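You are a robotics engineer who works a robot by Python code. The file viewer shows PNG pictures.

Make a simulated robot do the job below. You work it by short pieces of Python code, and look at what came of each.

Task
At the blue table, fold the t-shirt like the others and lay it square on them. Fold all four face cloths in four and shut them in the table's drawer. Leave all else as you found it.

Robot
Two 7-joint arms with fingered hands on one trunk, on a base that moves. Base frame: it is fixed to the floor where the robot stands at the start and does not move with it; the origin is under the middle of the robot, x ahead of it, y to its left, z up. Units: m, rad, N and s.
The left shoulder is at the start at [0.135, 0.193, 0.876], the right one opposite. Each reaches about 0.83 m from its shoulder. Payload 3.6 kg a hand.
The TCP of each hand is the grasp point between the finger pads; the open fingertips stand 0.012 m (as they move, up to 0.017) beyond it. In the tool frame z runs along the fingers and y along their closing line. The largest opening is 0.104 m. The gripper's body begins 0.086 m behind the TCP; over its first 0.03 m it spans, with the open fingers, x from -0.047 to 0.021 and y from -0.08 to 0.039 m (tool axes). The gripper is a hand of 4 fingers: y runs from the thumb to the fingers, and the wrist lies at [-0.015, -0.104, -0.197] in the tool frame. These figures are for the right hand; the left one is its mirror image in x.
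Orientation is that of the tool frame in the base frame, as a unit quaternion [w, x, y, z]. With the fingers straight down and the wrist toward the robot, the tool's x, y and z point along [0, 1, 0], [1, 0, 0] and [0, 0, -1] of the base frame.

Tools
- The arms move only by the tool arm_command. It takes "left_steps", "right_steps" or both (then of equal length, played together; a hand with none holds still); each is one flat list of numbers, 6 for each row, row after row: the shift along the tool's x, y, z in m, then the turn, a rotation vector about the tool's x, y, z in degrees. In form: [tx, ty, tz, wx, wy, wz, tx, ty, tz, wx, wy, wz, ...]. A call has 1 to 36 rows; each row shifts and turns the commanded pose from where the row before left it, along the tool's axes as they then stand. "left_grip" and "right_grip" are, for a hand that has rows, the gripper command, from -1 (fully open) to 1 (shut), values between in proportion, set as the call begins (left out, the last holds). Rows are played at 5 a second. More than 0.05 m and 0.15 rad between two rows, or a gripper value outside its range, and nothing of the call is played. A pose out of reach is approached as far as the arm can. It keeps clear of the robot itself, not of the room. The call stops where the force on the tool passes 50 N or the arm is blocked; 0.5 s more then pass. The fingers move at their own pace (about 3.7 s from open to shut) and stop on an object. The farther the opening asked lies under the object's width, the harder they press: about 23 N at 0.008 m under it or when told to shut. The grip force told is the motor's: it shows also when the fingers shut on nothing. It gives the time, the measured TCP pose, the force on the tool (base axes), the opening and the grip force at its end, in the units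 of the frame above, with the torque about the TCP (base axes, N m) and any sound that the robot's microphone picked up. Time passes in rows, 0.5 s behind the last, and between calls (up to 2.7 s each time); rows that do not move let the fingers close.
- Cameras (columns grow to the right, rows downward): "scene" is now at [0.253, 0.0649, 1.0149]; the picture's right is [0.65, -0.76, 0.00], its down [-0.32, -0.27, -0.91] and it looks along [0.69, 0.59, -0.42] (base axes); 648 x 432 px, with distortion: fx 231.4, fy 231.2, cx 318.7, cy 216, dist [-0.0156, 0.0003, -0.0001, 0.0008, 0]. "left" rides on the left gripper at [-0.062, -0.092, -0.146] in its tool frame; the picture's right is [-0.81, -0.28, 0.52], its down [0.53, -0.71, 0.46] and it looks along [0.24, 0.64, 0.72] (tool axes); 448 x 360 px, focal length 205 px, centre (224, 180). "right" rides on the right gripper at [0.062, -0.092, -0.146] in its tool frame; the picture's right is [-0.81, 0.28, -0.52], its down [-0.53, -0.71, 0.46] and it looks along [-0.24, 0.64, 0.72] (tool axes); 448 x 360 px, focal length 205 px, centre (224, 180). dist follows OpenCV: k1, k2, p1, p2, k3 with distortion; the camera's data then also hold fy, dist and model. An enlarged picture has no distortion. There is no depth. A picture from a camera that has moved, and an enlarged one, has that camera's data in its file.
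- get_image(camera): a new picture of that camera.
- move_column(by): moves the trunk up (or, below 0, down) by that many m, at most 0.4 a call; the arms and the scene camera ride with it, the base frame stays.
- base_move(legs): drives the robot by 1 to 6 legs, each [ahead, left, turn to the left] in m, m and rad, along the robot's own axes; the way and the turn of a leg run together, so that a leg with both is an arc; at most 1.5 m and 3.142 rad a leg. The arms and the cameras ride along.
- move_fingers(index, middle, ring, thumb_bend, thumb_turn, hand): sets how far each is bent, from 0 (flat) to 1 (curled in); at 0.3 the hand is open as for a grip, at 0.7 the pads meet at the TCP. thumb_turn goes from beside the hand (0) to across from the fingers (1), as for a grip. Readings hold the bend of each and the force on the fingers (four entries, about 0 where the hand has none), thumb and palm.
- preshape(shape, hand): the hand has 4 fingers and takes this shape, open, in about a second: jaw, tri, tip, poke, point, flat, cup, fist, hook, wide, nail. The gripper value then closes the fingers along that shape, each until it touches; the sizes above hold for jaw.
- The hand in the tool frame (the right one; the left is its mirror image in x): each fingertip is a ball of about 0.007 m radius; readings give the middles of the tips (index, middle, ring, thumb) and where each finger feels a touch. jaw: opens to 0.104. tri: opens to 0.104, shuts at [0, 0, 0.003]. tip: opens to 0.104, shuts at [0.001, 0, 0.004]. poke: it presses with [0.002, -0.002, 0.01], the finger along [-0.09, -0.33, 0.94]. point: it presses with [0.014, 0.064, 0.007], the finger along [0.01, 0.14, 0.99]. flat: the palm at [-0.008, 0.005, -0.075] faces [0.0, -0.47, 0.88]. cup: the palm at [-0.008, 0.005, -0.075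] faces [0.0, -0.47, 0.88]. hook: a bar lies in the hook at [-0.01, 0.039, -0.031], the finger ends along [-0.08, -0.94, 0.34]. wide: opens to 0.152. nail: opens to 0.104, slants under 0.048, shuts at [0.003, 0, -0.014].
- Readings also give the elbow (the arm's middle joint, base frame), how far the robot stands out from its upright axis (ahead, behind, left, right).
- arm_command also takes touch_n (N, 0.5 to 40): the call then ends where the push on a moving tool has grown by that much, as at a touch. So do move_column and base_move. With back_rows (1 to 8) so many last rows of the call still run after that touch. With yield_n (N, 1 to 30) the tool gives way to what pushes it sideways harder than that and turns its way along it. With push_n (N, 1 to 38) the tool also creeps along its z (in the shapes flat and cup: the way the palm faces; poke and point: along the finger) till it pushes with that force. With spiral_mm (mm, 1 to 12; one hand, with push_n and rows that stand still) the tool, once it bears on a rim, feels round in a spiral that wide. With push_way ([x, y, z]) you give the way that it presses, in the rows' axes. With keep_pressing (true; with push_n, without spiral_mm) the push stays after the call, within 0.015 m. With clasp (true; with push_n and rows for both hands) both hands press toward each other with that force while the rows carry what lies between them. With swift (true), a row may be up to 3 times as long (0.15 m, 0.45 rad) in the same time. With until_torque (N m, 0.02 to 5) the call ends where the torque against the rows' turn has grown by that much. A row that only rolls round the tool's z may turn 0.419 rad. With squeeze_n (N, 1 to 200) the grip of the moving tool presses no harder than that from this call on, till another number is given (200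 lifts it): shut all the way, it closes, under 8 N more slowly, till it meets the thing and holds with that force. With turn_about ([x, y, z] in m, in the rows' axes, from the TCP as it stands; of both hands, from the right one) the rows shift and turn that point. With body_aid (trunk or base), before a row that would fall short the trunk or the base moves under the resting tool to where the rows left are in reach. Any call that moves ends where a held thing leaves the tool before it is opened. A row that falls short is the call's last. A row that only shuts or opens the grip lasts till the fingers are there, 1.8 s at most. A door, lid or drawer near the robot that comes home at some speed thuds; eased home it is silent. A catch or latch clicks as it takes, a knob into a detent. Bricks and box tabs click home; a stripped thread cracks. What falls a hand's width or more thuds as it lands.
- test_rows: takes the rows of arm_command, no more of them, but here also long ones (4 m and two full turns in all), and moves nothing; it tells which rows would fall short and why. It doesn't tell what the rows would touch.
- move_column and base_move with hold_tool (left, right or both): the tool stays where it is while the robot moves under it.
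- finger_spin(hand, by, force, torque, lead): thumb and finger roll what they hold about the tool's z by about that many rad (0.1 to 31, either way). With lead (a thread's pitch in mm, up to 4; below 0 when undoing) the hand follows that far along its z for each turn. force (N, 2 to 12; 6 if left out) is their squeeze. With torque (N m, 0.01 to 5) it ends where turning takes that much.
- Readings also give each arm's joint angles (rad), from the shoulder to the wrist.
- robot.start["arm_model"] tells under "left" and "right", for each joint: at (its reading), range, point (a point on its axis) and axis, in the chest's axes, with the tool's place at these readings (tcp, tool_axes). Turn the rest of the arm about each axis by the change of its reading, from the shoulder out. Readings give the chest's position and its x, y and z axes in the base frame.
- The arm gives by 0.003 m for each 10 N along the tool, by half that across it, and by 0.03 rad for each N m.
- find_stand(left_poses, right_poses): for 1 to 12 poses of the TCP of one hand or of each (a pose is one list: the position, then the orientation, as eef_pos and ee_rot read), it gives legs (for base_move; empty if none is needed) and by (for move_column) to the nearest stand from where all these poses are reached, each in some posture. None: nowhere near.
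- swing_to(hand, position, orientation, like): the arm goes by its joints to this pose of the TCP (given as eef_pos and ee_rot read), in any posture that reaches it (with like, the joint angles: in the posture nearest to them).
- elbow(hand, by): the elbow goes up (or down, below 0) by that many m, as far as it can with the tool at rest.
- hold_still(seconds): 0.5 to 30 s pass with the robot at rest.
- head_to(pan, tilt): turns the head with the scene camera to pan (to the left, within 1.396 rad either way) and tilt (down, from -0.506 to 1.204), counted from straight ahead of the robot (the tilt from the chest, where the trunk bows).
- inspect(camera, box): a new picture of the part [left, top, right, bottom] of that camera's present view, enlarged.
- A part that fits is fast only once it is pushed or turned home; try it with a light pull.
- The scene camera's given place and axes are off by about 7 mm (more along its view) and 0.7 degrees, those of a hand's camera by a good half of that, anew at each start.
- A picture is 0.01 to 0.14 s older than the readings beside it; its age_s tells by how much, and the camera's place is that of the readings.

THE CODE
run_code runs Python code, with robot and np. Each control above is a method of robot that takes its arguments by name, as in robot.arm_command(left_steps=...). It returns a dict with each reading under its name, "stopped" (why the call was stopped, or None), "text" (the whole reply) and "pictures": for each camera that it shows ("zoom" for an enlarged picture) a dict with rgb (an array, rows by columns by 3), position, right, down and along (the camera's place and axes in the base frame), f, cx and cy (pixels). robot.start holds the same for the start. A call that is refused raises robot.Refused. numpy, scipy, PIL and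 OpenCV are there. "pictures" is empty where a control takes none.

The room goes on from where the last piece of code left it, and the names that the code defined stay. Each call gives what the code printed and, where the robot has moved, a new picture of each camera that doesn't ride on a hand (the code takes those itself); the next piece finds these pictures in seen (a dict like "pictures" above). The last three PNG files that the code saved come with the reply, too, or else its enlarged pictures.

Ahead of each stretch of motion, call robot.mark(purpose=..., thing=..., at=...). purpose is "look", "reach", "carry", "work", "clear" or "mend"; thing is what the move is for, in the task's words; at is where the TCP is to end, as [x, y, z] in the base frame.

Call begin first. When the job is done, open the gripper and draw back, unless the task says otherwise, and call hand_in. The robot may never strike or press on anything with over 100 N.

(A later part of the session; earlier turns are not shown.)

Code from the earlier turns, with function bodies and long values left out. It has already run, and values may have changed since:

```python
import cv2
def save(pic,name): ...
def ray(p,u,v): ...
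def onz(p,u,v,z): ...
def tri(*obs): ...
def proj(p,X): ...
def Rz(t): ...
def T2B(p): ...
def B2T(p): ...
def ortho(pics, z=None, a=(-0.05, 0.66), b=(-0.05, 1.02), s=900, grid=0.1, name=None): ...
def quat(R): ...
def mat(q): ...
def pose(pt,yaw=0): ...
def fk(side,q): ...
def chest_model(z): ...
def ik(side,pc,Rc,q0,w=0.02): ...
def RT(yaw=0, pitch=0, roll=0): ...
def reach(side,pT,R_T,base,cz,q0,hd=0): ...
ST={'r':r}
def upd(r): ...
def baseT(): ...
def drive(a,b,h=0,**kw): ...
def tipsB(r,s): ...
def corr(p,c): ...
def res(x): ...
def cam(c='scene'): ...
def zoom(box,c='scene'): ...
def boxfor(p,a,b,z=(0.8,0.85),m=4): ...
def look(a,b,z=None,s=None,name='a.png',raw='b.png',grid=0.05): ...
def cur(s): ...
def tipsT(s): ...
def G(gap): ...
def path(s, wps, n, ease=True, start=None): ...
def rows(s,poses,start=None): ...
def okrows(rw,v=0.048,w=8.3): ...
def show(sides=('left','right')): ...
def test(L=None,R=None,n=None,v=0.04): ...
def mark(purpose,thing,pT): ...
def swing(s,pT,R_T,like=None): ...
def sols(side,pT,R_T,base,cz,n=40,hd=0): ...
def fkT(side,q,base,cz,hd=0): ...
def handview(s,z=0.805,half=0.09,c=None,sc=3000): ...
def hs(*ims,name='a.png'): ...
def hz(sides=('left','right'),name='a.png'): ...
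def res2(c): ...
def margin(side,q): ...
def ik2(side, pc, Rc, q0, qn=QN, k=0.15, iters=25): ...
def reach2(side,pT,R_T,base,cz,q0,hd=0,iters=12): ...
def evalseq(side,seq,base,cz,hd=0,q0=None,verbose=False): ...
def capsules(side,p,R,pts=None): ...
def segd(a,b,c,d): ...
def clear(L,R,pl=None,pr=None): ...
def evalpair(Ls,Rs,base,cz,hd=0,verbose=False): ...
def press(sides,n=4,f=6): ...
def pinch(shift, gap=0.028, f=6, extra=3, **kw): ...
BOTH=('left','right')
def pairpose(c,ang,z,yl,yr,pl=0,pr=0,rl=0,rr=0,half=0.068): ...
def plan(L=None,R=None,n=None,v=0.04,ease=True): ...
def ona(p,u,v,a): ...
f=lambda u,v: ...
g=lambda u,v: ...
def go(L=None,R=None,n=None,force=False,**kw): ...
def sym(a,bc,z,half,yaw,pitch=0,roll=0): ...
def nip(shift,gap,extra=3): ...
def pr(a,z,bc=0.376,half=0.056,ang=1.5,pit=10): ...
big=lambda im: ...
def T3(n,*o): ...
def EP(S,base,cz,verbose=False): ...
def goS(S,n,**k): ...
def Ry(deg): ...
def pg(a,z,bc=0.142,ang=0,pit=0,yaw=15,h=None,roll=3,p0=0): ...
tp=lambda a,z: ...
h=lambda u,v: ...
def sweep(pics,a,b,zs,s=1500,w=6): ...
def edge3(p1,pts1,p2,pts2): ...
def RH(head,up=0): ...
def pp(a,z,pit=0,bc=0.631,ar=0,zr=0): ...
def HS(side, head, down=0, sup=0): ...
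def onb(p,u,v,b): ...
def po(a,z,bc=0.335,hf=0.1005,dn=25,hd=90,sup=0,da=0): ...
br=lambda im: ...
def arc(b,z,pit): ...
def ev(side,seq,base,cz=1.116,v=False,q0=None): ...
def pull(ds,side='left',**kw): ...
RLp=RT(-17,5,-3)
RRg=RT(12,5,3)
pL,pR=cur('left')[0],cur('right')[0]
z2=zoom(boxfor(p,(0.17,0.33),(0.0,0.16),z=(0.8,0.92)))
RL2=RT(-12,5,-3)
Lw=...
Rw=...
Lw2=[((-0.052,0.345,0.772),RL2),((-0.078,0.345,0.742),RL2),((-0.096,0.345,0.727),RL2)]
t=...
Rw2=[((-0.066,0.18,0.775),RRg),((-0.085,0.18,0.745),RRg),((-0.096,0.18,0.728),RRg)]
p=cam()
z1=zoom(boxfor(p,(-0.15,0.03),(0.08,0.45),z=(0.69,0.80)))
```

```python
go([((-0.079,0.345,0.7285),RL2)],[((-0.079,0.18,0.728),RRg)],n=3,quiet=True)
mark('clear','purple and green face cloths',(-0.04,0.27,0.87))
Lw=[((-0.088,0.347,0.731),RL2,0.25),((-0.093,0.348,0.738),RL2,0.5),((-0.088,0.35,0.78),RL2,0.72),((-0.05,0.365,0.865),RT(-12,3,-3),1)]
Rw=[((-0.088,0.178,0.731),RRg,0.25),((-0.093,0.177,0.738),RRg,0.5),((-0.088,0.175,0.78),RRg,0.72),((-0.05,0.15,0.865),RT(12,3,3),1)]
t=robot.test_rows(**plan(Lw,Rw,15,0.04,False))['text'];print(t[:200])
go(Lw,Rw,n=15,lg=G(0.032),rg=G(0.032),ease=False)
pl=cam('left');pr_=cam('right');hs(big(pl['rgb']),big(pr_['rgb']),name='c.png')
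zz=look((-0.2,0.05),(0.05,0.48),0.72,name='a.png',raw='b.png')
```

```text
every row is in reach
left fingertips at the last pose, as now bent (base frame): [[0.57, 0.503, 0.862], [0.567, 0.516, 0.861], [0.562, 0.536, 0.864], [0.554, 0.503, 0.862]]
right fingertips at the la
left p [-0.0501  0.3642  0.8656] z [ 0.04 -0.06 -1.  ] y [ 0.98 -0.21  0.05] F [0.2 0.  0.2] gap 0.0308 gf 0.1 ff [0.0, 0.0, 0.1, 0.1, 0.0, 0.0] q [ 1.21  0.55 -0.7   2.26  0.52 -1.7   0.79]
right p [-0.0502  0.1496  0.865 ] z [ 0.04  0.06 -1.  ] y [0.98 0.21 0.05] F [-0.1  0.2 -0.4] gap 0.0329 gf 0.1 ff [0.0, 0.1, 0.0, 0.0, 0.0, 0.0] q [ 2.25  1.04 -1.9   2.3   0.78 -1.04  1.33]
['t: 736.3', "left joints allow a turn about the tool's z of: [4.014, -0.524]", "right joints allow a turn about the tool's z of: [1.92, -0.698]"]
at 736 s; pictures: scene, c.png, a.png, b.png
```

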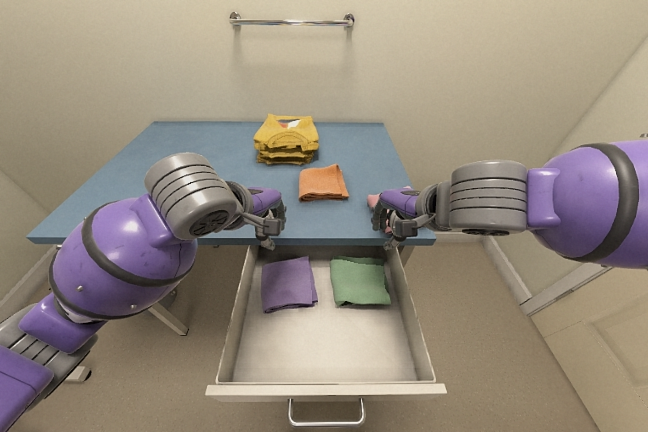

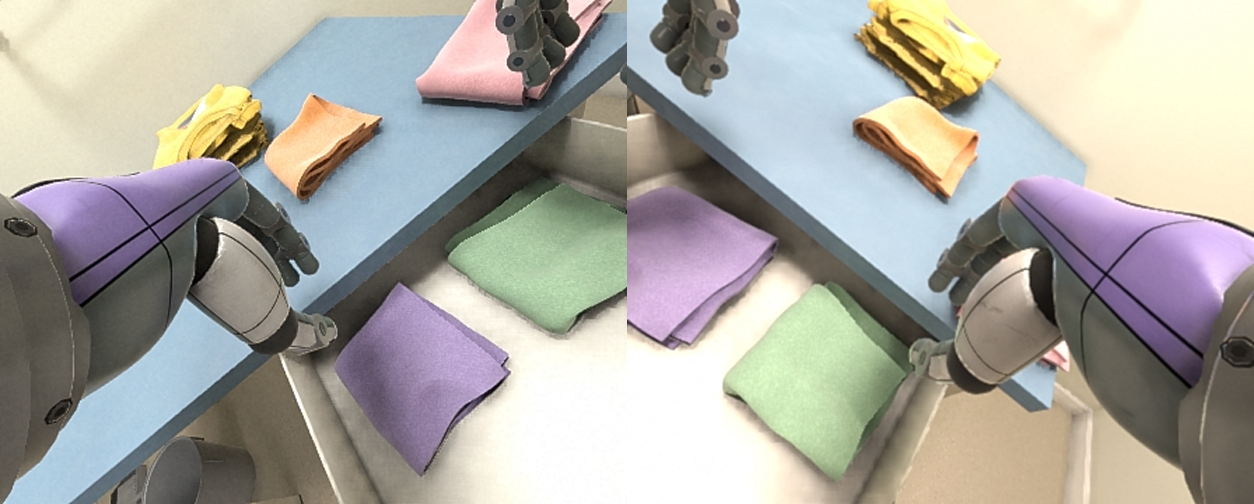

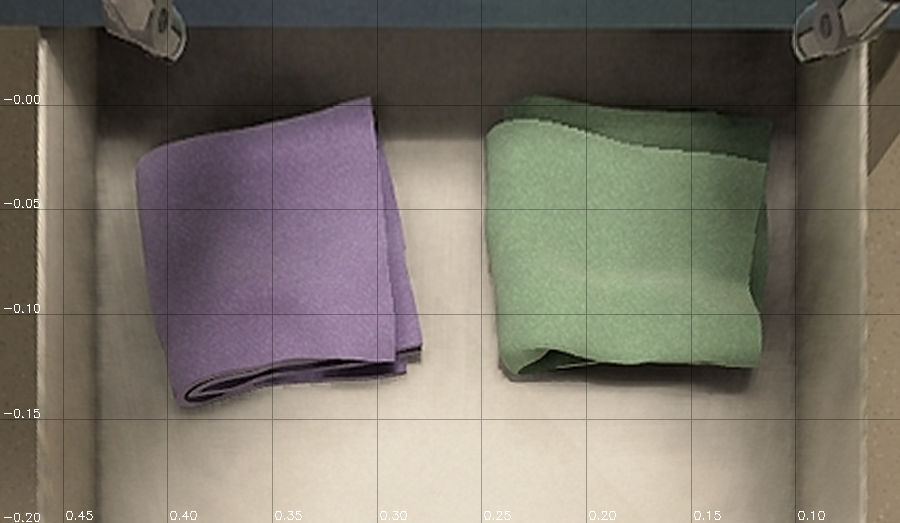

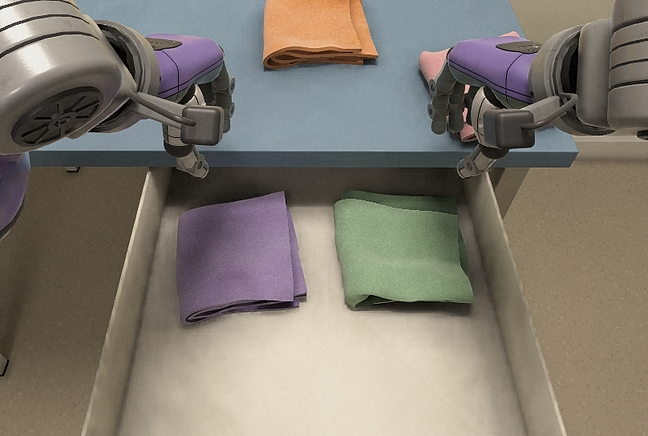

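```python
mark('reach','orange and pink face cloths',(0.148,0.268,0.84))
drive(-0.575,0.275)
RLo=RT(-4,5,-3);RRp=RT(14,5,3)
Lw=[((0.06,0.30,0.885),RLo),((0.14,0.27,0.872),RLo),((0.148,0.268,0.853),RLo)]
Rw=[((-0.01,0.10,0.88),RRp),((0.05,0.072,0.87),RRp),((0.056,0.069,0.853),RRp)]
test(Lw,Rw,n=11)
go(Lw,Rw,n=11)
hs(handview('left',0.826,0.09,sc=2800),handview('right',0.826,0.09,sc=2800),name='a.png')
```

```text
base [-0.574   0.2712  0.0074]
every row is in reach
left fingertips at the last pose, as now bent (base frame): [[0.812, 0.501, 0.851], [0.807, 0.517, 0.85], [0.801, 0.532, 0.853], [0.765, 0.491, 0.848]]
right fingertips at the last pose, as now bent (base frame): [[0.797, 0.299, 0.851], [0.808, 0.286, 0.85], [0.818, 0.273, 0.853], [0.764, 0.266, 0.848]]
left p [0.1481 0.2686 0.8527] z [ 0.08 -0.06 -1.  ] y [ 0.99 -0.07  0.08] F [0.4 0.1 0.8] gap 0.0308 gf 0.1 ff [0.0, 0.0, 0.0, 0.0, 0.0, 0.0] q [ 1.65  0.02 -0.78  0.99  0.36 -1.2   0.6 ]
right p [0.0563 0.0693 0.8522] z [ 0.07  0.07 -1.  ] y [0.97 0.24 0.09] F [ 0.3  0.4 -0.2] gap 0.0329 gf 0.1 ff [0.0, 0.1, 0.0, 0.0, 0.1, 0.1] q [ 2.19  0.91 -1.89  1.65  1.13 -0.67  0.77]
['t: 740.2', "left joints allow a turn about the tool's z of: [0.873, -0.873]", "right joints allow a turn about the tool's z of: [2.443, -0.175]"]
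at 740 s; pictures: scene, a.png
```

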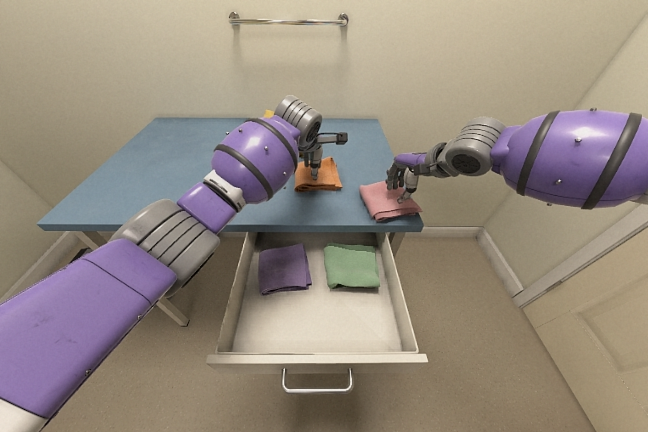

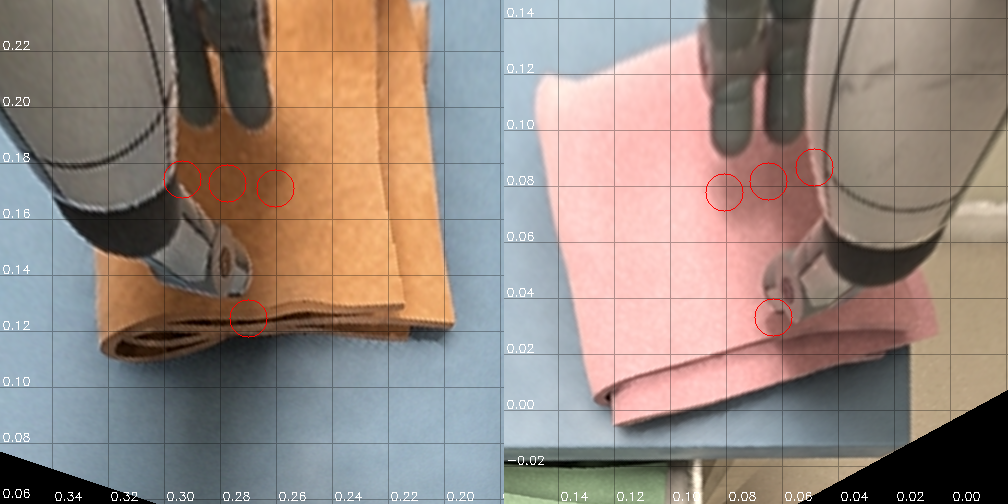

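```python
go([((0.155,0.268,0.837),RLo)],[((0.052,0.068,0.835),RRp)],n=2,quiet=True)
press(BOTH,7,9)
pinch({'left':1,'right':1},gap=0.032,f=9)
pL,pR=cur('left')[0],cur('right')[0]
mark('carry','orange and pink face cloths',(-0.2,0.27,0.728))
go([(pL+np.array([0.0,0,0.075]),RLo)],[(pR+np.array([0,0,0.075]),RRp)],n=5)
p=cam();z1=zoom(boxfor(p,(0.1,0.26),(0.18,0.35),z=(0.8,0.92)));z2=zoom(boxfor(p,(0.0,0.16),(0.0,0.16),z=(0.8,0.92)));hs(z1['rgb'],z2['rgb'],name='a.png');hz(name='c.png')
```

```text
left p [0.1561 0.2663 0.8235] z [ 0.09 -0.06 -0.99] y [ 0.99 -0.07  0.09] F [-0.7  1.2  6.6] gap 0.0316 gf 0.1 ff [0.0, 0.0, 0.0, 0.0, 0.1, 0.0] q [ 1.64 -0.   -0.77  0.9   0.34 -1.11  0.58]
right p [0.0529 0.0685 0.8234] z [ 0.07  0.08 -0.99] y [0.97 0.24 0.09] F [-0.6 -0.8  7.8] gap 0.031 gf 0.0 ff [0.1, 0.0, 0.0, 0.0, 0.1, 0.1] q [ 2.14  0.91 -1.88  1.64  1.07 -0.63  0.81]
['t: 743.0', "left joints allow a turn about the tool's z of: [0.873, -0.698]", "right joints allow a turn about the tool's z of: [2.443, -0.175]"]
left p [0.1728 0.2634 0.824 ] z [ 0.09 -0.07 -0.99] y [ 0.99 -0.07  0.09] F [-0.4 -0.9  7.9] gap 0.0 gf 23.4 ff [0.1, 0.0, 0.1, 0.0, 0.0, 0.0] q [ 1.7  -0.06 -0.76  0.72  0.36 -1.02  0.54]
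right p [0.0686 0.0736 0.8238] z [ 0.07  0.08 -0.99] y [0.97 0.24 0.09] F [-1.8  0.2  8.6] gap 0.0 gf 22.8 ff [0.0, 0.0, 0.0, 0.0, 0.0, 0.0] q [ 2.13  0.86 -1.87  1.57  1.11 -0.62  0.76]
['t: 745.5', "left joints allow a turn about the tool's z of: [0.524, -0.524]", "right joints allow a turn about the tool's z of: [2.269, -0.175]"]
left p [0.1729 0.265  0.8931] z [ 0.08 -0.05 -0.99] y [ 0.99 -0.06  0.09] F [0.1 0.3 0. ] gap 0.0 gf 22.7 ff [0.0, 0.0, 0.1, 0.0, 0.0, 0.1] q [ 1.81 -0.03 -0.8   0.8   0.44 -1.18  0.56]
right p [0.0682 0.0736 0.894 ] z [ 0.07  0.07 -1.  ] y [0.97 0.24 0.08] F [ 0.1  0.5 -0.4] gap 0.0 gf 22.9 ff [0.0, 0.0, 0.0, 0.0, 0.0, 0.0] q [ 2.26  0.9  -1.82  1.62  1.25 -0.77  0.67]
['t: 747.0', "left joints allow a turn about the tool's z of: [0.698, -0.524]", "right joints allow a turn about the tool's z of: [2.443, -1.571]"]
at 747 s; pictures: scene, a.png, c.png
```

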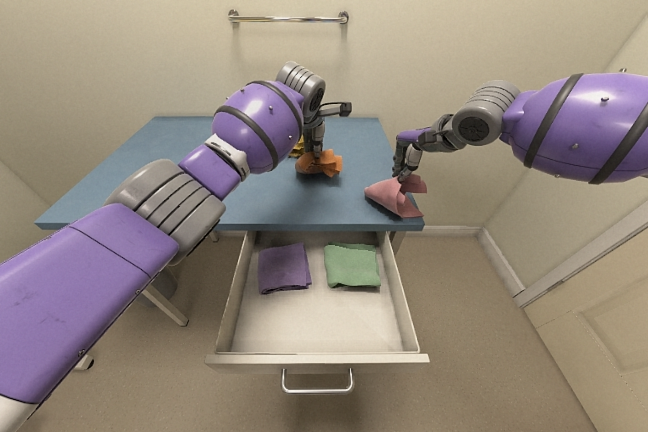

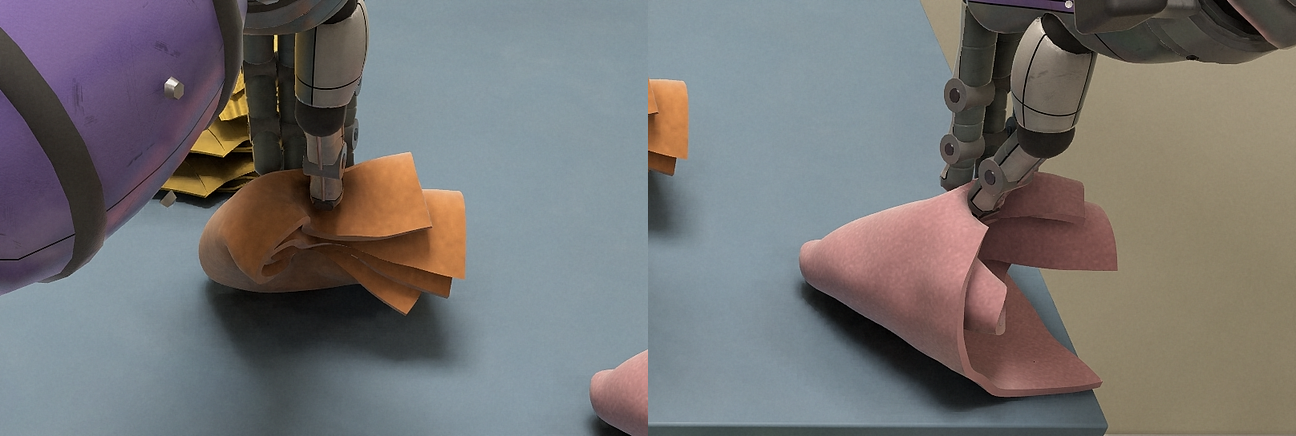

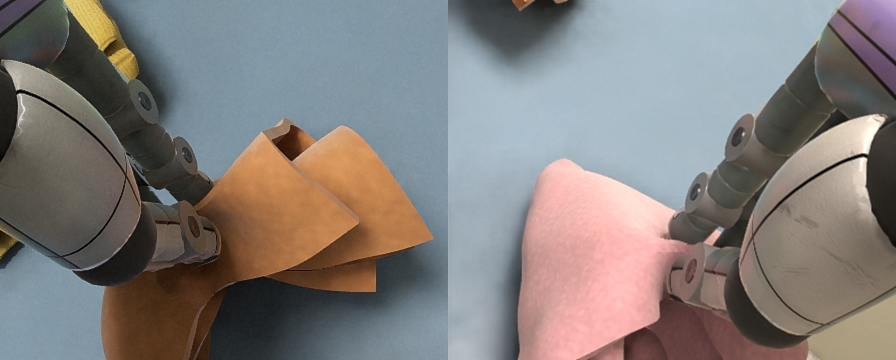

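```python
mark('mend','pink face cloth',(0.069,0.074,0.83))
Lw=[((0.15,0.28,0.915),RT(-10,4,-3)),((0.03,0.315,0.915),RT(-40,3,-3))]
Rw=[((0.0686,0.0736,0.86),RRp),((0.0686,0.0736,0.83),RRp)]
test(Lw,Rw,n=8)
go(Lw,Rw,n=8)
p=cam();z2=zoom(boxfor(p,(0.0,0.16),(0.0,0.16),z=(0.8,0.88)));save(z2,'a.png');hz(name='c.png')
```

```text
every row is in reach
left fingertips at the last pose, as now bent (base frame): [[0.66, 0.488, 0.912], [0.666, 0.507, 0.911], [0.669, 0.521, 0.914], [0.646, 0.499, 0.911]]
right fingertips at the last pose, as now bent (base frame): [[0.79, 0.295, 0.827], [0.801, 0.281, 0.825], [0.81, 0.267, 0.828], [0.782, 0.281, 0.825]]
left p [0.0297 0.3155 0.9154] z [ 0.   -0.07 -1.  ] y [ 0.76 -0.64  0.05] F [0.7 0.  0.5] gap 0.0 gf 22.9 ff [0.0, 0.0, 0.0, 0.0, 0.0, 0.0] q [ 1.57  0.39 -0.68  1.61  0.95 -1.45  0.1 ]
right p [0.07   0.0739 0.8323] z [ 0.07  0.08 -0.99] y [0.97 0.24 0.09] F [0.3 0.1 4. ] gap 0.0 gf 23.0 ff [0.1, 0.1, 0.1, 0.0, 0.0, 0.0] q [ 2.14  0.87 -1.85  1.57  1.13 -0.65  0.74]
['t: 749.3', "left joints allow a turn about the tool's z of: [1.396, -2.618]", "right joints allow a turn about the tool's z of: [2.269, -0.175]"]
at 750 s; pictures: scene, a.png, c.png
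```

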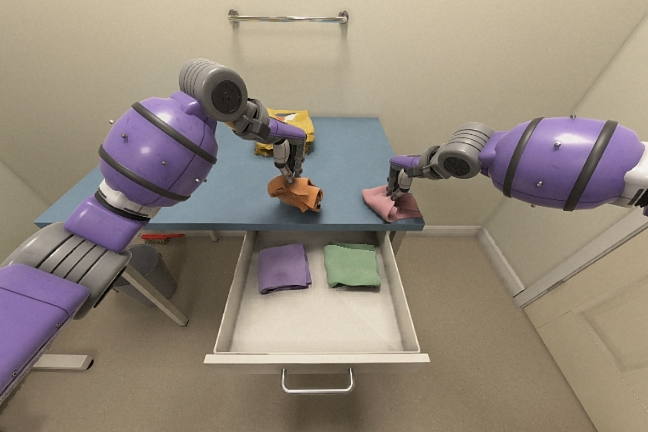

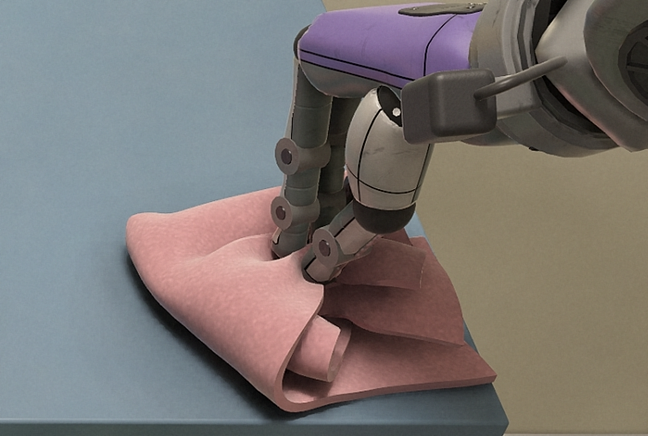

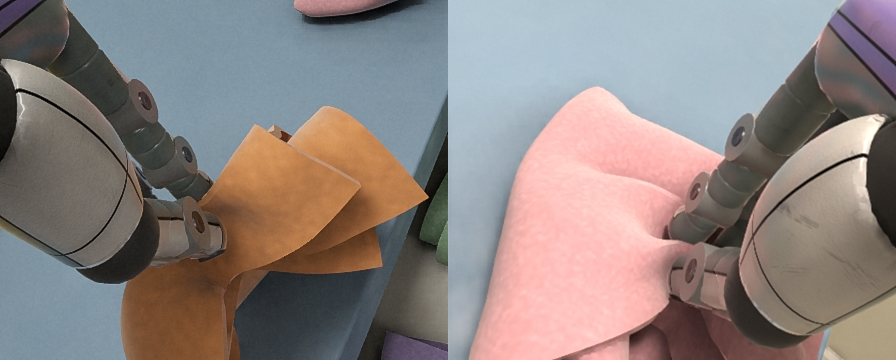

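```python
RL3=RT(-92,4,-3)
Lw=[((-0.09,0.315,0.885),RT(-72,3,-3),0.4),((-0.19,0.312,0.835),RL3,0.8),((-0.2,0.312,0.80),RL3,1)]
Rw=[((0.058,0.071,0.838),RRp,0.2),((0.044,0.067,0.842),RRp,0.5),((0.042,0.066,0.862),RRp,0.7),((0.04,0.055,0.915),RRp,1)]
t=robot.test_rows(**plan(Lw,Rw,15,0.04,False))['text'];print(t[:300])
if t.startswith('every'):
    go(Lw,Rw,n=15,rg=G(0.032),ease=False)
    p=cam();z2=zoom(boxfor(p,(0.0,0.16),(0.0,0.16),z=(0.8,0.85)));z1=zoom(boxfor(p,(-0.28,-0.1),(0.2,0.45),z=(0.69,0.8)));hs(z1['rgb'],z2['rgb'],name='a.png')
    pl=cam('left');pr_=cam('right');hs(big(pl['rgb']),big(pr_['rgb']),name='c.png')
```

```text
every row is in reach
left fingertips at the last pose, as now bent (base frame): [[0.446, 0.397, 0.797], [0.463, 0.407, 0.795], [0.477, 0.411, 0.799], [0.442, 0.414, 0.795]]
right fingertips at the last pose, as now bent (base frame): [[0.77, 0.266, 0.908], [0.781, 0.252, 0.907], [0.79, 0.238, 0.91
left p [-0.1995  0.3117  0.7991] z [-0.05 -0.07 -1.  ] y [-0.04 -1.    0.07] F [ 0.5 -0.1  0.3] gap 0.0 gf 22.7 ff [0.1, 0.0, 0.0, 0.0, 0.0, 0.1] q [ 1.1   0.64 -0.71  2.11  1.35 -1.41 -0.57]
right p [0.0398 0.0553 0.9115] z [ 0.07  0.08 -0.99] y [0.97 0.24 0.09] F [ 0.2  0.6 -0.2] gap 0.031 gf 0.2 ff [0.0, 0.0, 0.0, 0.1, 0.0, 0.1] q [ 2.32  1.01 -1.83  1.74  1.26 -0.8   0.67]
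['t: 753.4', "left joints allow a turn about the tool's z of: [3.142, -1.571]", "right joints allow a turn about the tool's z of: [2.793, -1.92]"]
at 753 s; pictures: scene, a.png, c.png
```

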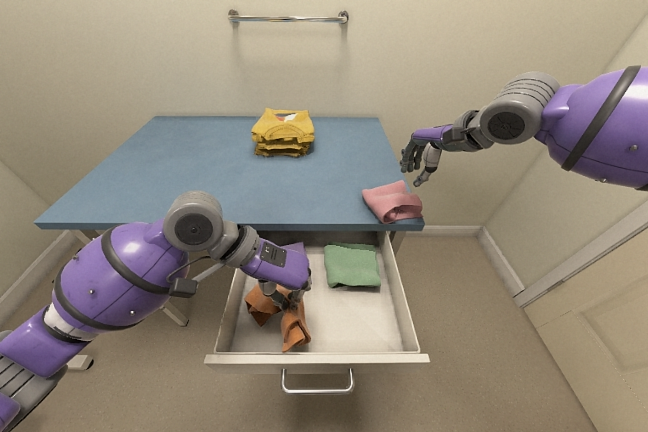

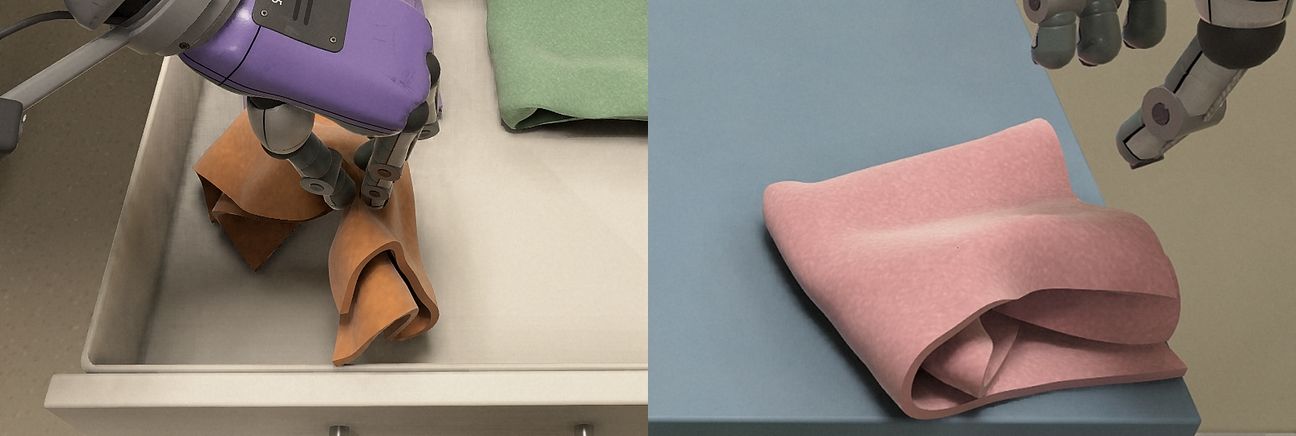

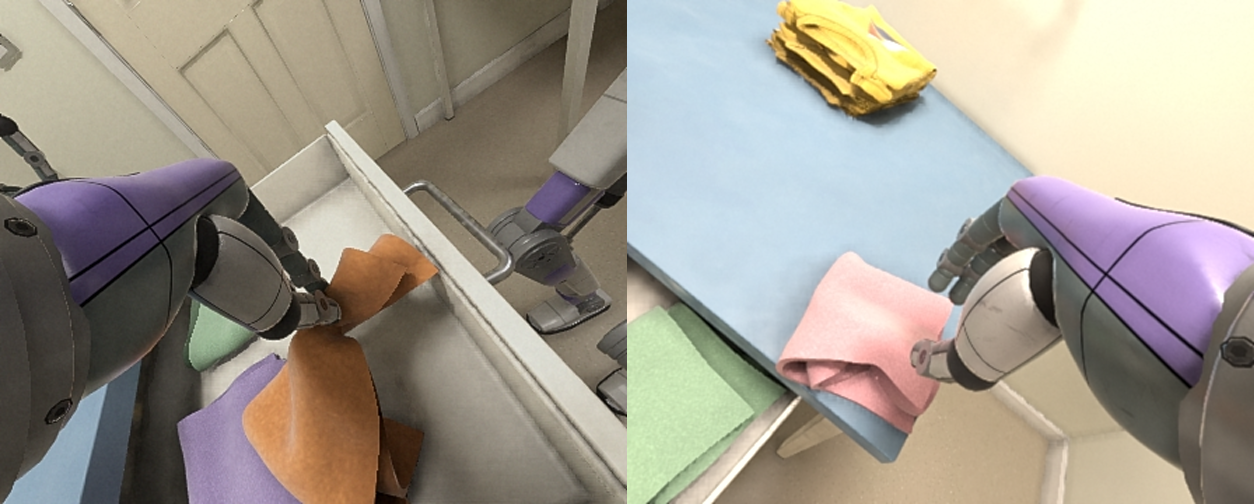

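```python
mark('carry','orange face cloth',(-0.195,0.362,0.729))
go([((-0.194,0.316,0.772),RL3),((-0.194,0.343,0.744),RL3),((-0.195,0.362,0.731),RL3)],None,n=8)
p=cam();z1=zoom(boxfor(p,(-0.28,-0.1),(0.2,0.45),z=(0.69,0.76)));save(z1,'a.png');hz(name='c.png')
```

```text
left p [-0.1946  0.362   0.7319] z [-0.05 -0.06 -1.  ] y [-0.03 -1.    0.06] F [ 0.1 -0.4  0.4] gap 0.0 gf 23.5 ff [0.0, 0.0, 0.1, 0.0, 0.1, 0.0] q [ 0.96  0.75 -0.68  1.99  1.38 -1.29 -0.83]
['t: 755.5', "left joints allow a turn about the tool's z of: [2.967, -2.618]"]
at 755 s; pictures: scene, a.png, c.png
```

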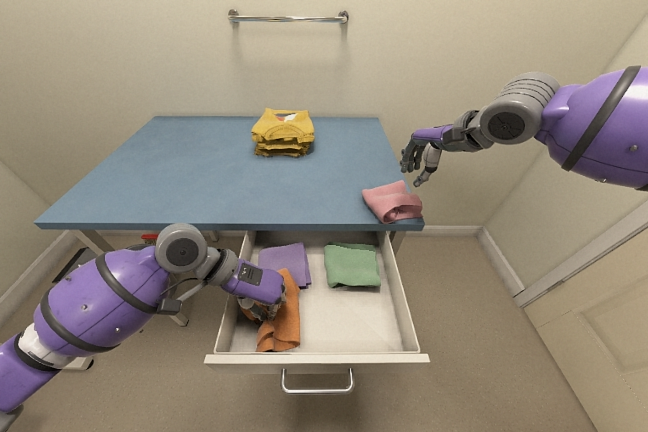

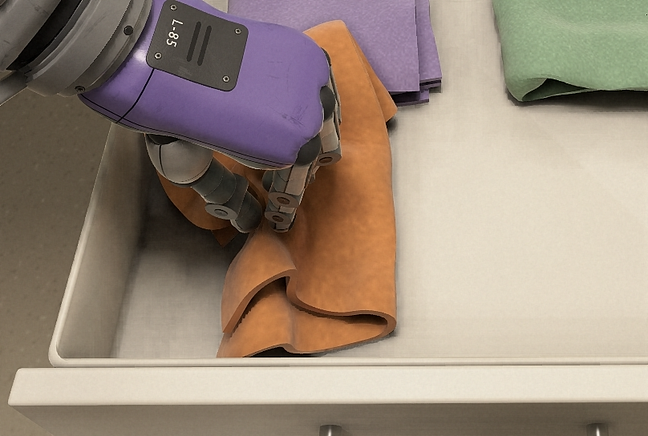

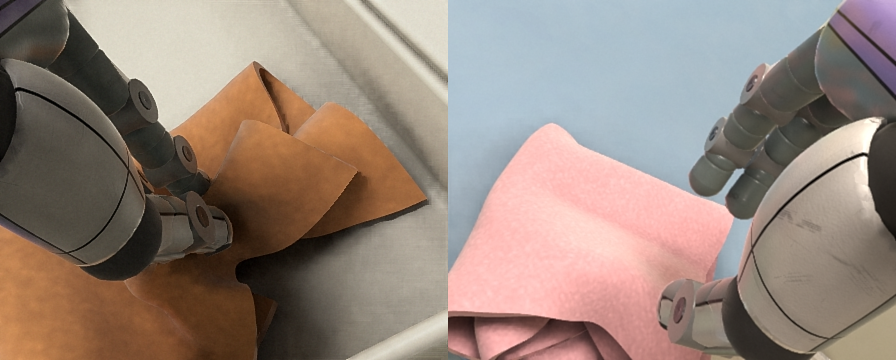

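```python
mark('clear','orange face cloth',(-0.1,0.33,0.87))
Lw=[((-0.197,0.37,0.734),RL3,0.25),((-0.198,0.375,0.742),RL3,0.5),((-0.195,0.37,0.785),RL3,0.72),((-0.12,0.36,0.865),RT(-85,4,-3),1)]
go(Lw,None,n=14,lg=G(0.032),ease=False)
zz=look((-0.3,0.05),(0.05,0.48),0.72,name='a.png',raw='b.png')
pl=cam('left');pr_=cam('right');hs(big(pl['rgb']),big(pr_['rgb']),name='c.png')
```

```text
left p [-0.12    0.3602  0.8649] z [-0.05 -0.08 -1.  ] y [ 0.08 -0.99  0.07] F [0.3 0.3 0.5] gap 0.0321 gf 0.1 ff [0.0, 0.1, 0.1, 0.1, 0.1, 0.0] q [ 1.31  0.67 -0.61  1.91  1.52 -1.5  -0.58]
['t: 758.7', "left joints allow a turn about the tool's z of: [2.793, -2.967]"]
at 759 s; pictures: scene, a.png, b.png, c.png
```

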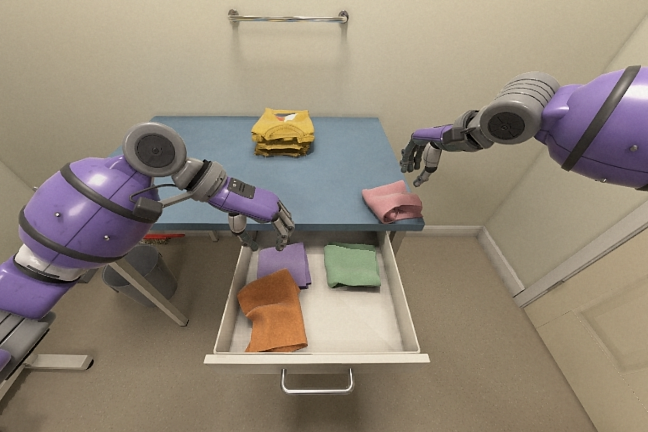

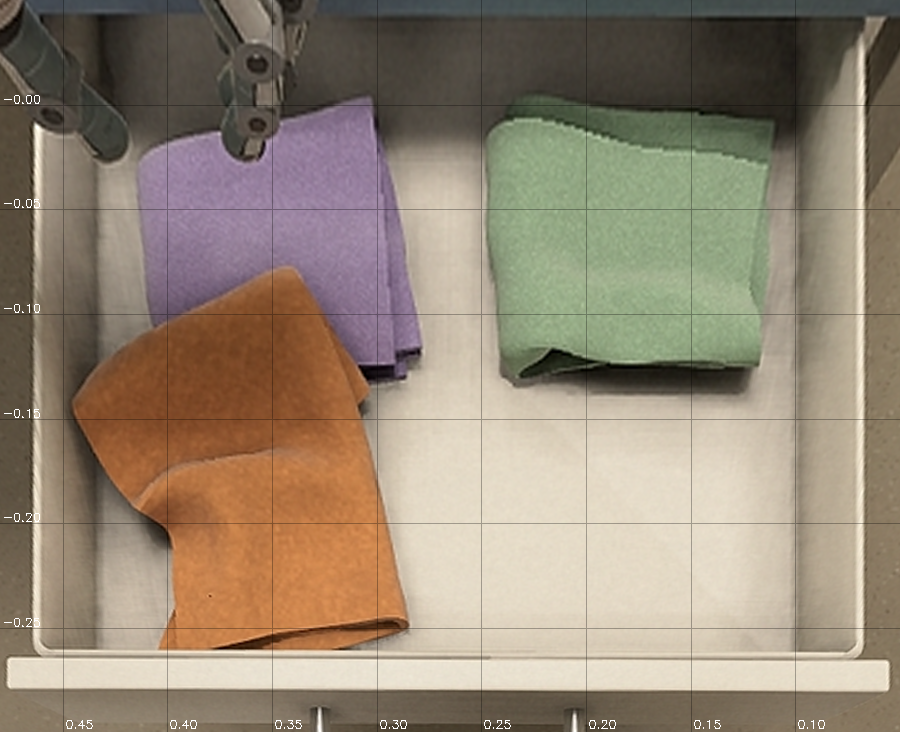

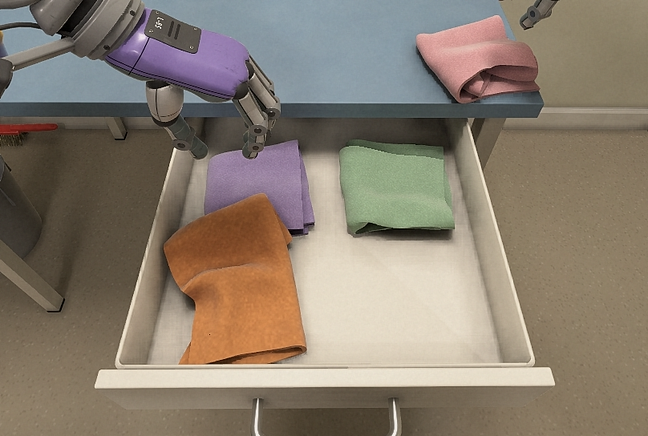

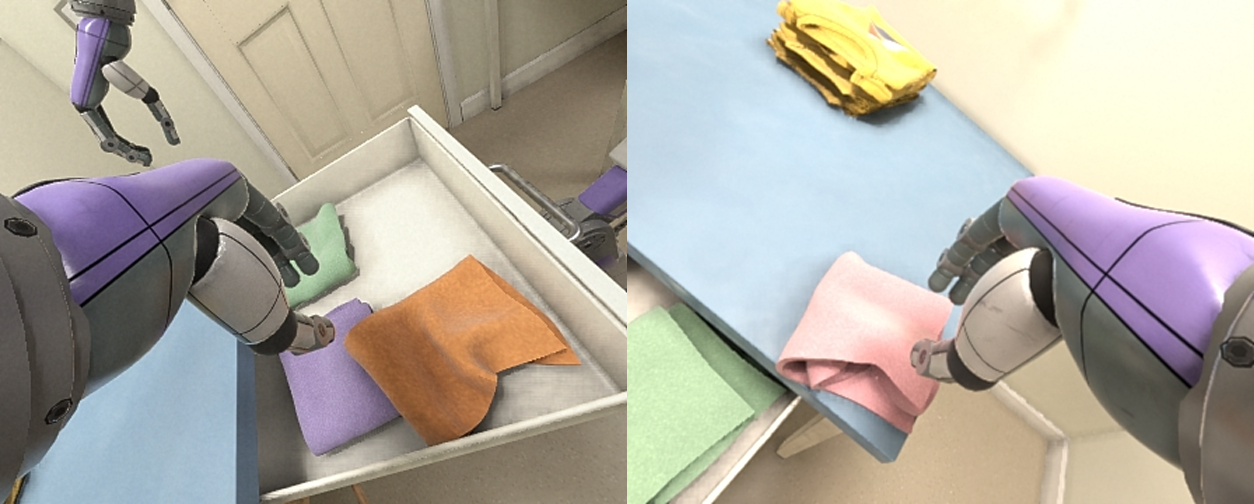

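```python
p=cam();z2=zoom(boxfor(p,(0.0,0.16),(0.0,0.16),z=(0.8,0.85)));save({'rgb':cv2.resize(z2['rgb'],None,fx=1.6,fy=1.6,interpolation=cv2.INTER_CUBIC)},'b.png')
zl=zoom([235,170,425,330],'left');zr=zoom([95,170,250,325],'right')
hs(big(zl['rgb']),big(zr['rgb']),name='a.png')
```

```text
at 759 s; pictures: b.png, a.png
```

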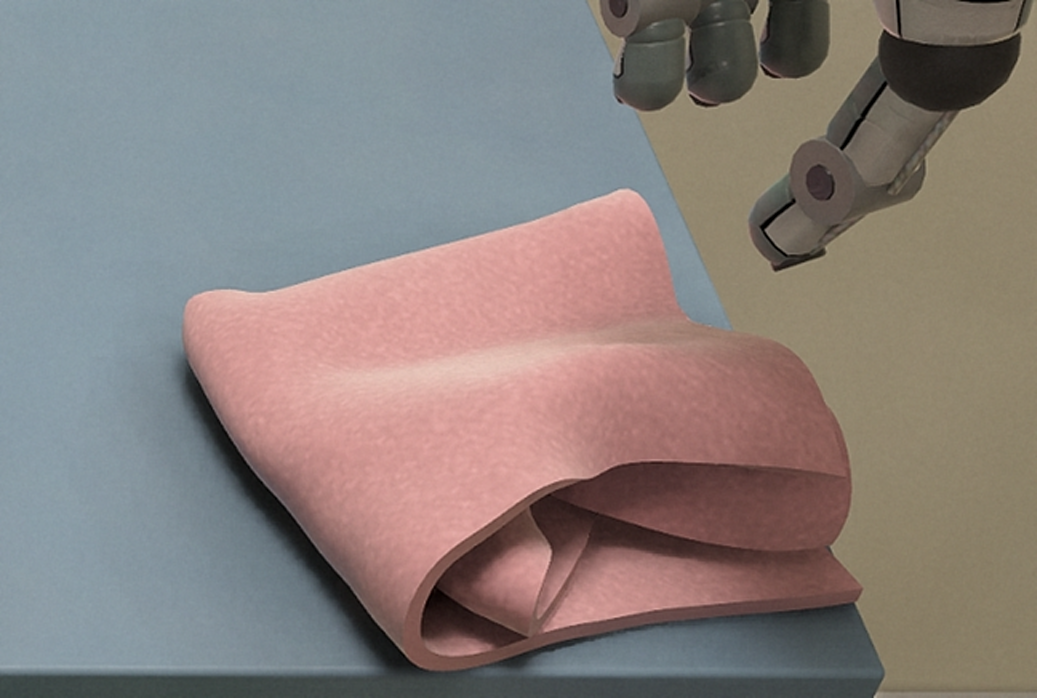

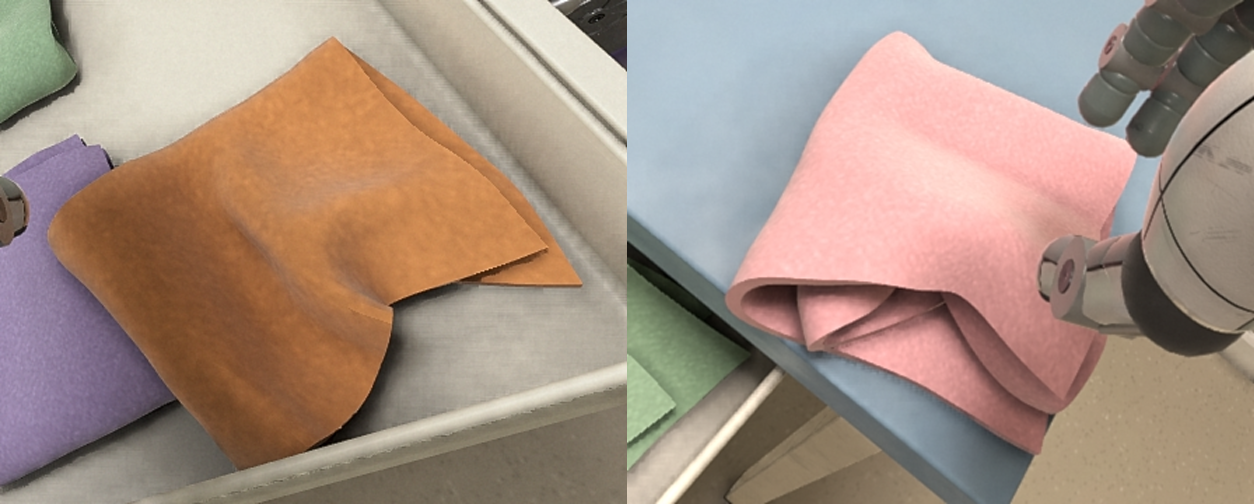

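```python
mark('mend','orange face cloth',(-0.229,0.347,0.716))
R4=RT(-80,3,-3)
Lw=[((-0.205,0.35,0.80),R4),((-0.228,0.347,0.755),R4),((-0.228,0.347,0.727),R4)]
test(Lw,None,n=9)
r=go(Lw,None,n=9,lg=G(0.03));print(r['stopped'])
o=handview('left',0.708,0.09,sc=3500);save({'rgb':o},'a.png')
```

```text
every row is in reach
left fingertips at the last pose, as now bent (base frame): [[0.42, 0.4, 0.724], [0.434, 0.409, 0.724], [0.448, 0.417, 0.727], [0.399, 0.442, 0.723]]
left p [-0.2272  0.3468  0.7265] z [-0.04 -0.06 -1.  ] y [ 0.18 -0.98  0.05] F [0.2 0.  0.6] gap 0.0306 gf 0.0 ff [0.0, 0.1, 0.0, 0.0, 0.1, 0.0] q [ 0.82  0.8  -0.7   2.18  1.16 -1.15 -0.52]
['t: 760.9', "left joints allow a turn about the tool's z of: [4.014, -2.443]"]
None
at 761 s; pictures: scene, a.png
```

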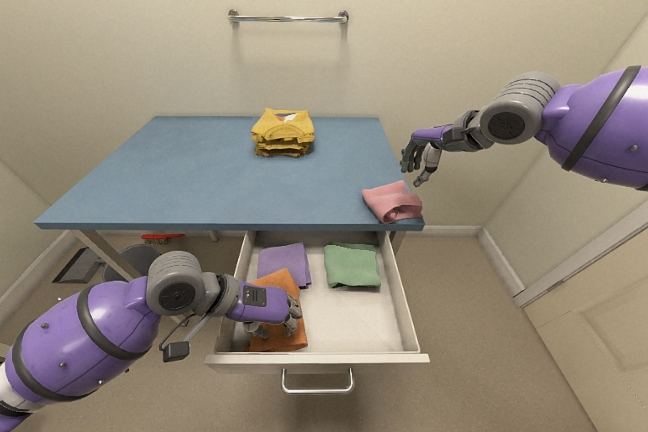

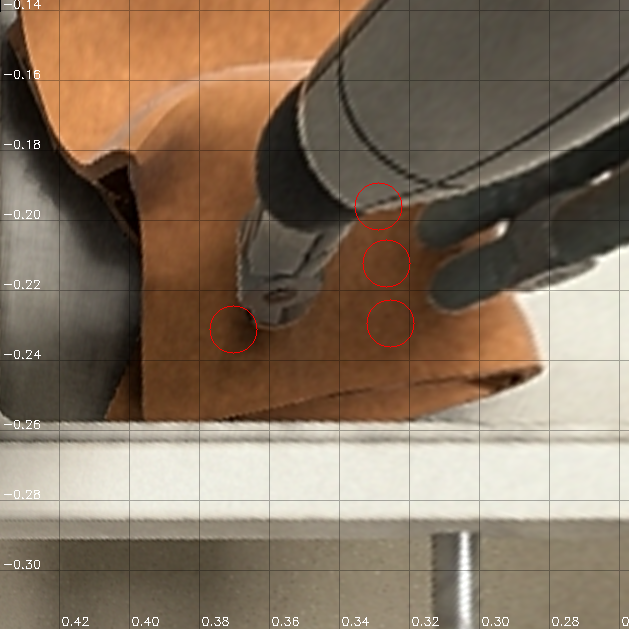

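```python
go([((-0.227,0.343,0.722),R4)],None,n=1,quiet=True)
press(['left'],5,8)
pinch({'left':0.2},gap=0.03,f=8)
Lw=[((-0.218,0.341,0.76),R4),((-0.18,0.345,0.84),R4),((-0.115,0.35,0.94),R4),((-0.085,0.35,1.01),RT(-80,3,-3))]
t=robot.test_rows(**plan(Lw,None,13,0.04))['text'];print(t[:300])
go(Lw,None,n=13)
p=cam();zs=zoom(boxfor(p,(-0.16,0.0),(0.25,0.45),z=(0.72,1.03)));save({'rgb':cv2.resize(zs['rgb'],None,fx=1.6,fy=1.6,interpolation=cv2.INTER_CUBIC)},'b.png')
pl=cam('left');pr_=cam('right');hs(big(pl['rgb']),big(pr_['rgb']),name='c.png')
```

```text
left p [-0.2274  0.3419  0.7121] z [-0.04 -0.06 -1.  ] y [ 0.18 -0.98  0.05] F [-0.4  0.4  4.7] gap 0.0278 gf 0.1 ff [0.0, 0.0, 0.0, 0.0, 0.1, 0.0] q [ 0.81  0.78 -0.72  2.14  1.13 -1.13 -0.53]
['t: 762.9', "left joints allow a turn about the tool's z of: [4.014, -2.443]"]
left p [-0.2267  0.3394  0.7109] z [-0.04 -0.06 -1.  ] y [ 0.18 -0.98  0.05] F [-0.1  2.   7.6] gap 0.0 gf 22.9 ff [0.0, 0.0, 0.0, 0.0, 0.0, 0.1] q [ 0.82  0.77 -0.73  2.14  1.12 -1.13 -0.53]
['t: 766.3', "left joints allow a turn about the tool's z of: [4.014, -2.443]"]
every row is in reach
left fingertips at the last pose, as now bent (base frame): [[0.539, 0.474, 1.003], [0.554, 0.487, 1.003], [0.564, 0.497, 1.006], [0.536, 0.49, 1.003]]
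left p [-0.0846  0.3497  1.0078] z [-0.05 -0.06 -1.  ] y [ 0.18 -0.98  0.05] F [0.2 0.  0. ] gap 0.0 gf 22.8 ff [0.0, 0.1, 0.1, 0.0, 0.0, 0.0] q [ 1.69  0.55 -0.58  1.76  1.6  -1.71 -0.32]
['t: 769.5', "left joints allow a turn about the tool's z of: [2.443, -3.84]"]
at 770 s; pictures: scene, b.png, c.png
```

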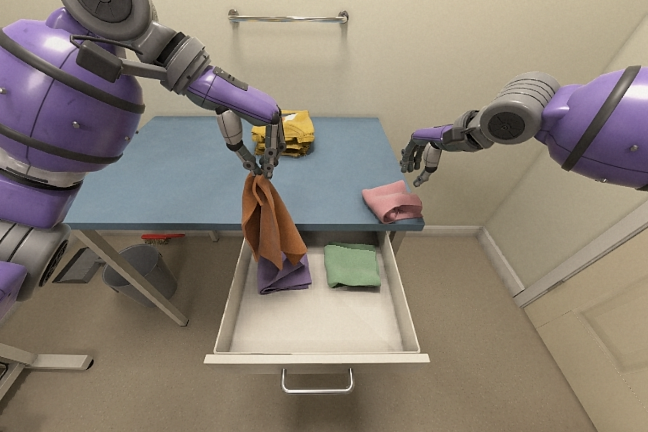

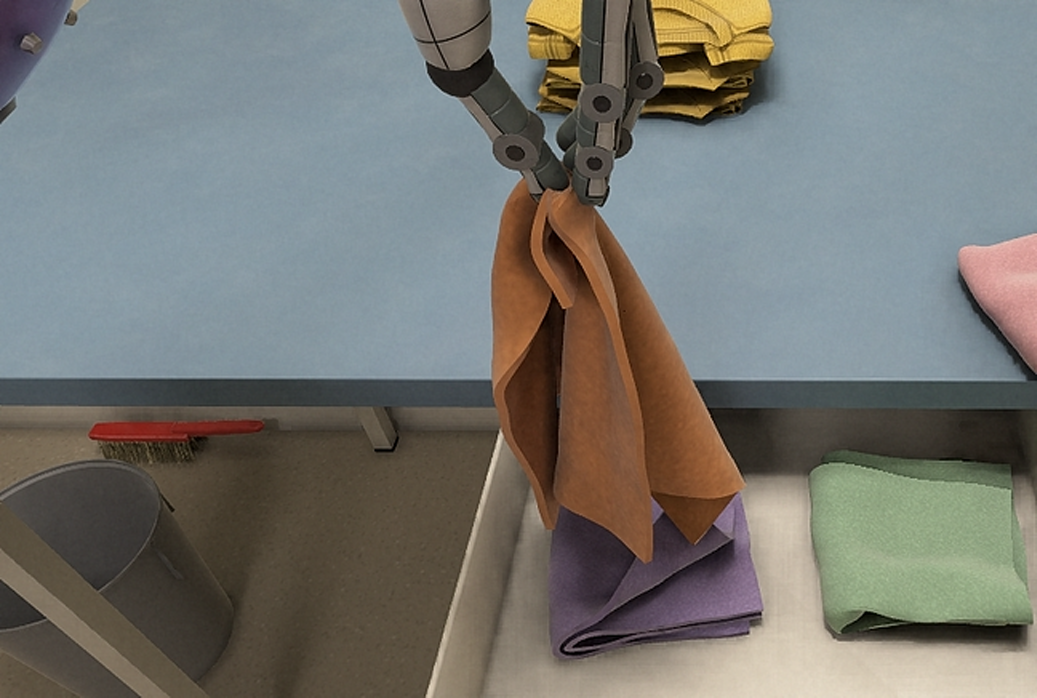

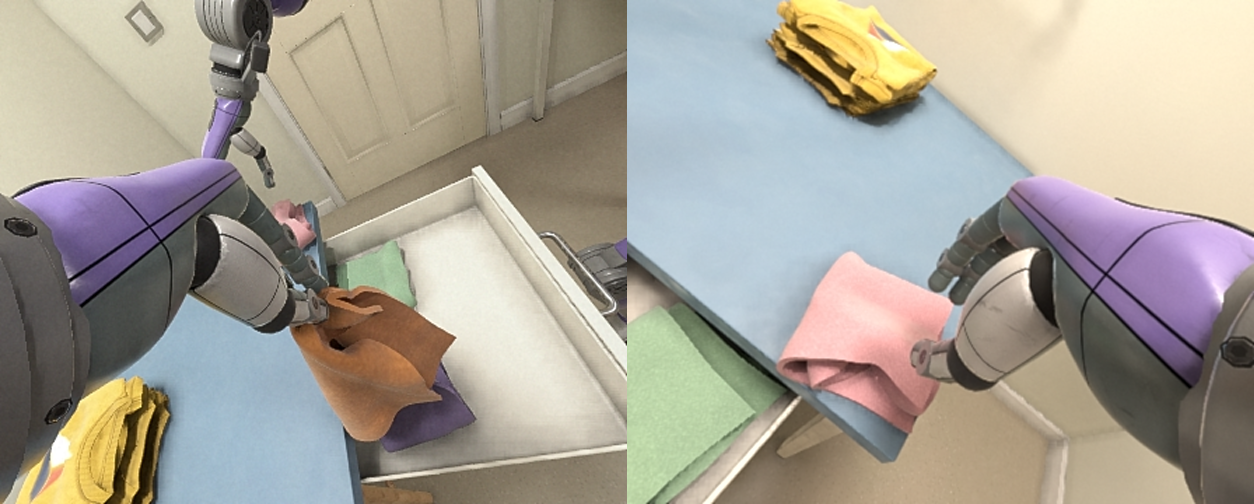

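```python
zl=zoom([200,190,345,325],'left');save({'rgb':big(zl['rgb'])},'a.png')
T3('B',(zs,*h(648,560)),(pl,*f(456,338)))
T3('flute',(zs,*h(557,503)),(pl,*f(433,388)))
T3('D',(zs,*h(548,527)),(pl,*f(441,398)))
T3('A',(zs,*h(568,305)),(pl,*f(382,309)))
edge3(pl,[f(345,288),f(380,291),f(410,305),f(435,322)],zs,[h(*q) for q in [(555,215),(590,275),(612,340),(630,410),(644,470),(650,558)]])
print(cur('left')[0])
```

```text
B [-0.151  0.334  0.831] [0.0038, 0.0038]
flute [-0.117  0.379  0.835] [0.0013, 0.0013]
D [-0.12   0.386  0.818] [0.0017, 0.0017]
A [-0.118  0.352  0.971] [0.0004, 0.0004]
   [-0.108  0.351  1.009] [0.0014, 0.0014] 0
   [-0.12   0.339  0.973] [0.0, 0.0] 58
   [-0.131  0.332  0.922] [0.0, 0.0] 119
   [-0.142  0.329  0.866] [0.0, 0.0] 176
[-0.0846  0.3497  1.0078]
at 772 s; pictures: a.png
```

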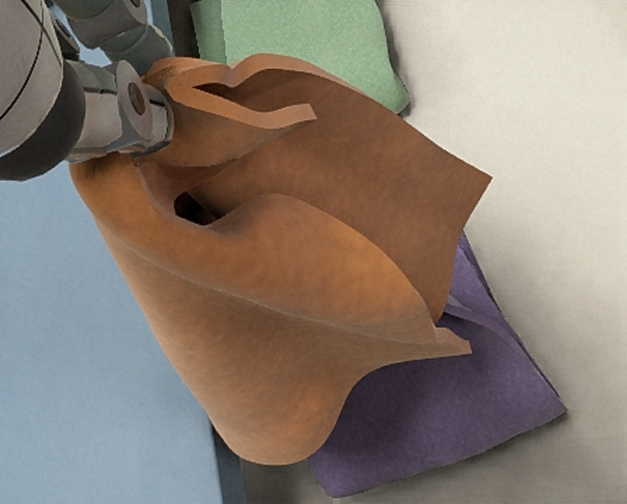

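```python
show()
p=cam();save(p,'a.png')
zz=zoom(boxfor(p,(-0.32,0.2),(0.0,0.5),(0.7,1.0)));save(zz,'b.png')
hs(big(cam('left')['rgb']),big(cam('right')['rgb']),name='c.png')
```

```text
left p [-0.0846  0.3497  1.0078] z [-0.05 -0.06 -1.  ] y [ 0.18 -0.98  0.05] F [0.2 0.  0. ] gap 0.0 gf 22.8 ff [0.0, 0.1, 0.1, 0.0, 0.0, 0.0] q [ 1.69  0.55 -0.58  1.76  1.6  -1.71 -0.32]
right p [0.0395 0.0551 0.9116] z [ 0.07  0.08 -0.99] y [0.97 0.24 0.09] F [ 0.4  0.4 -0.1] gap 0.0309 gf 0.0 ff [0.1, 0.0, 0.1, 0.0, 0.1, 0.0] q [ 2.32  1.01 -1.83  1.74  1.26 -0.8   0.67]
['t: 769.5', "left joints allow a turn about the tool's z of: [2.443, -3.84]"]
at 772 s; pictures: a.png, b.png, c.png
```

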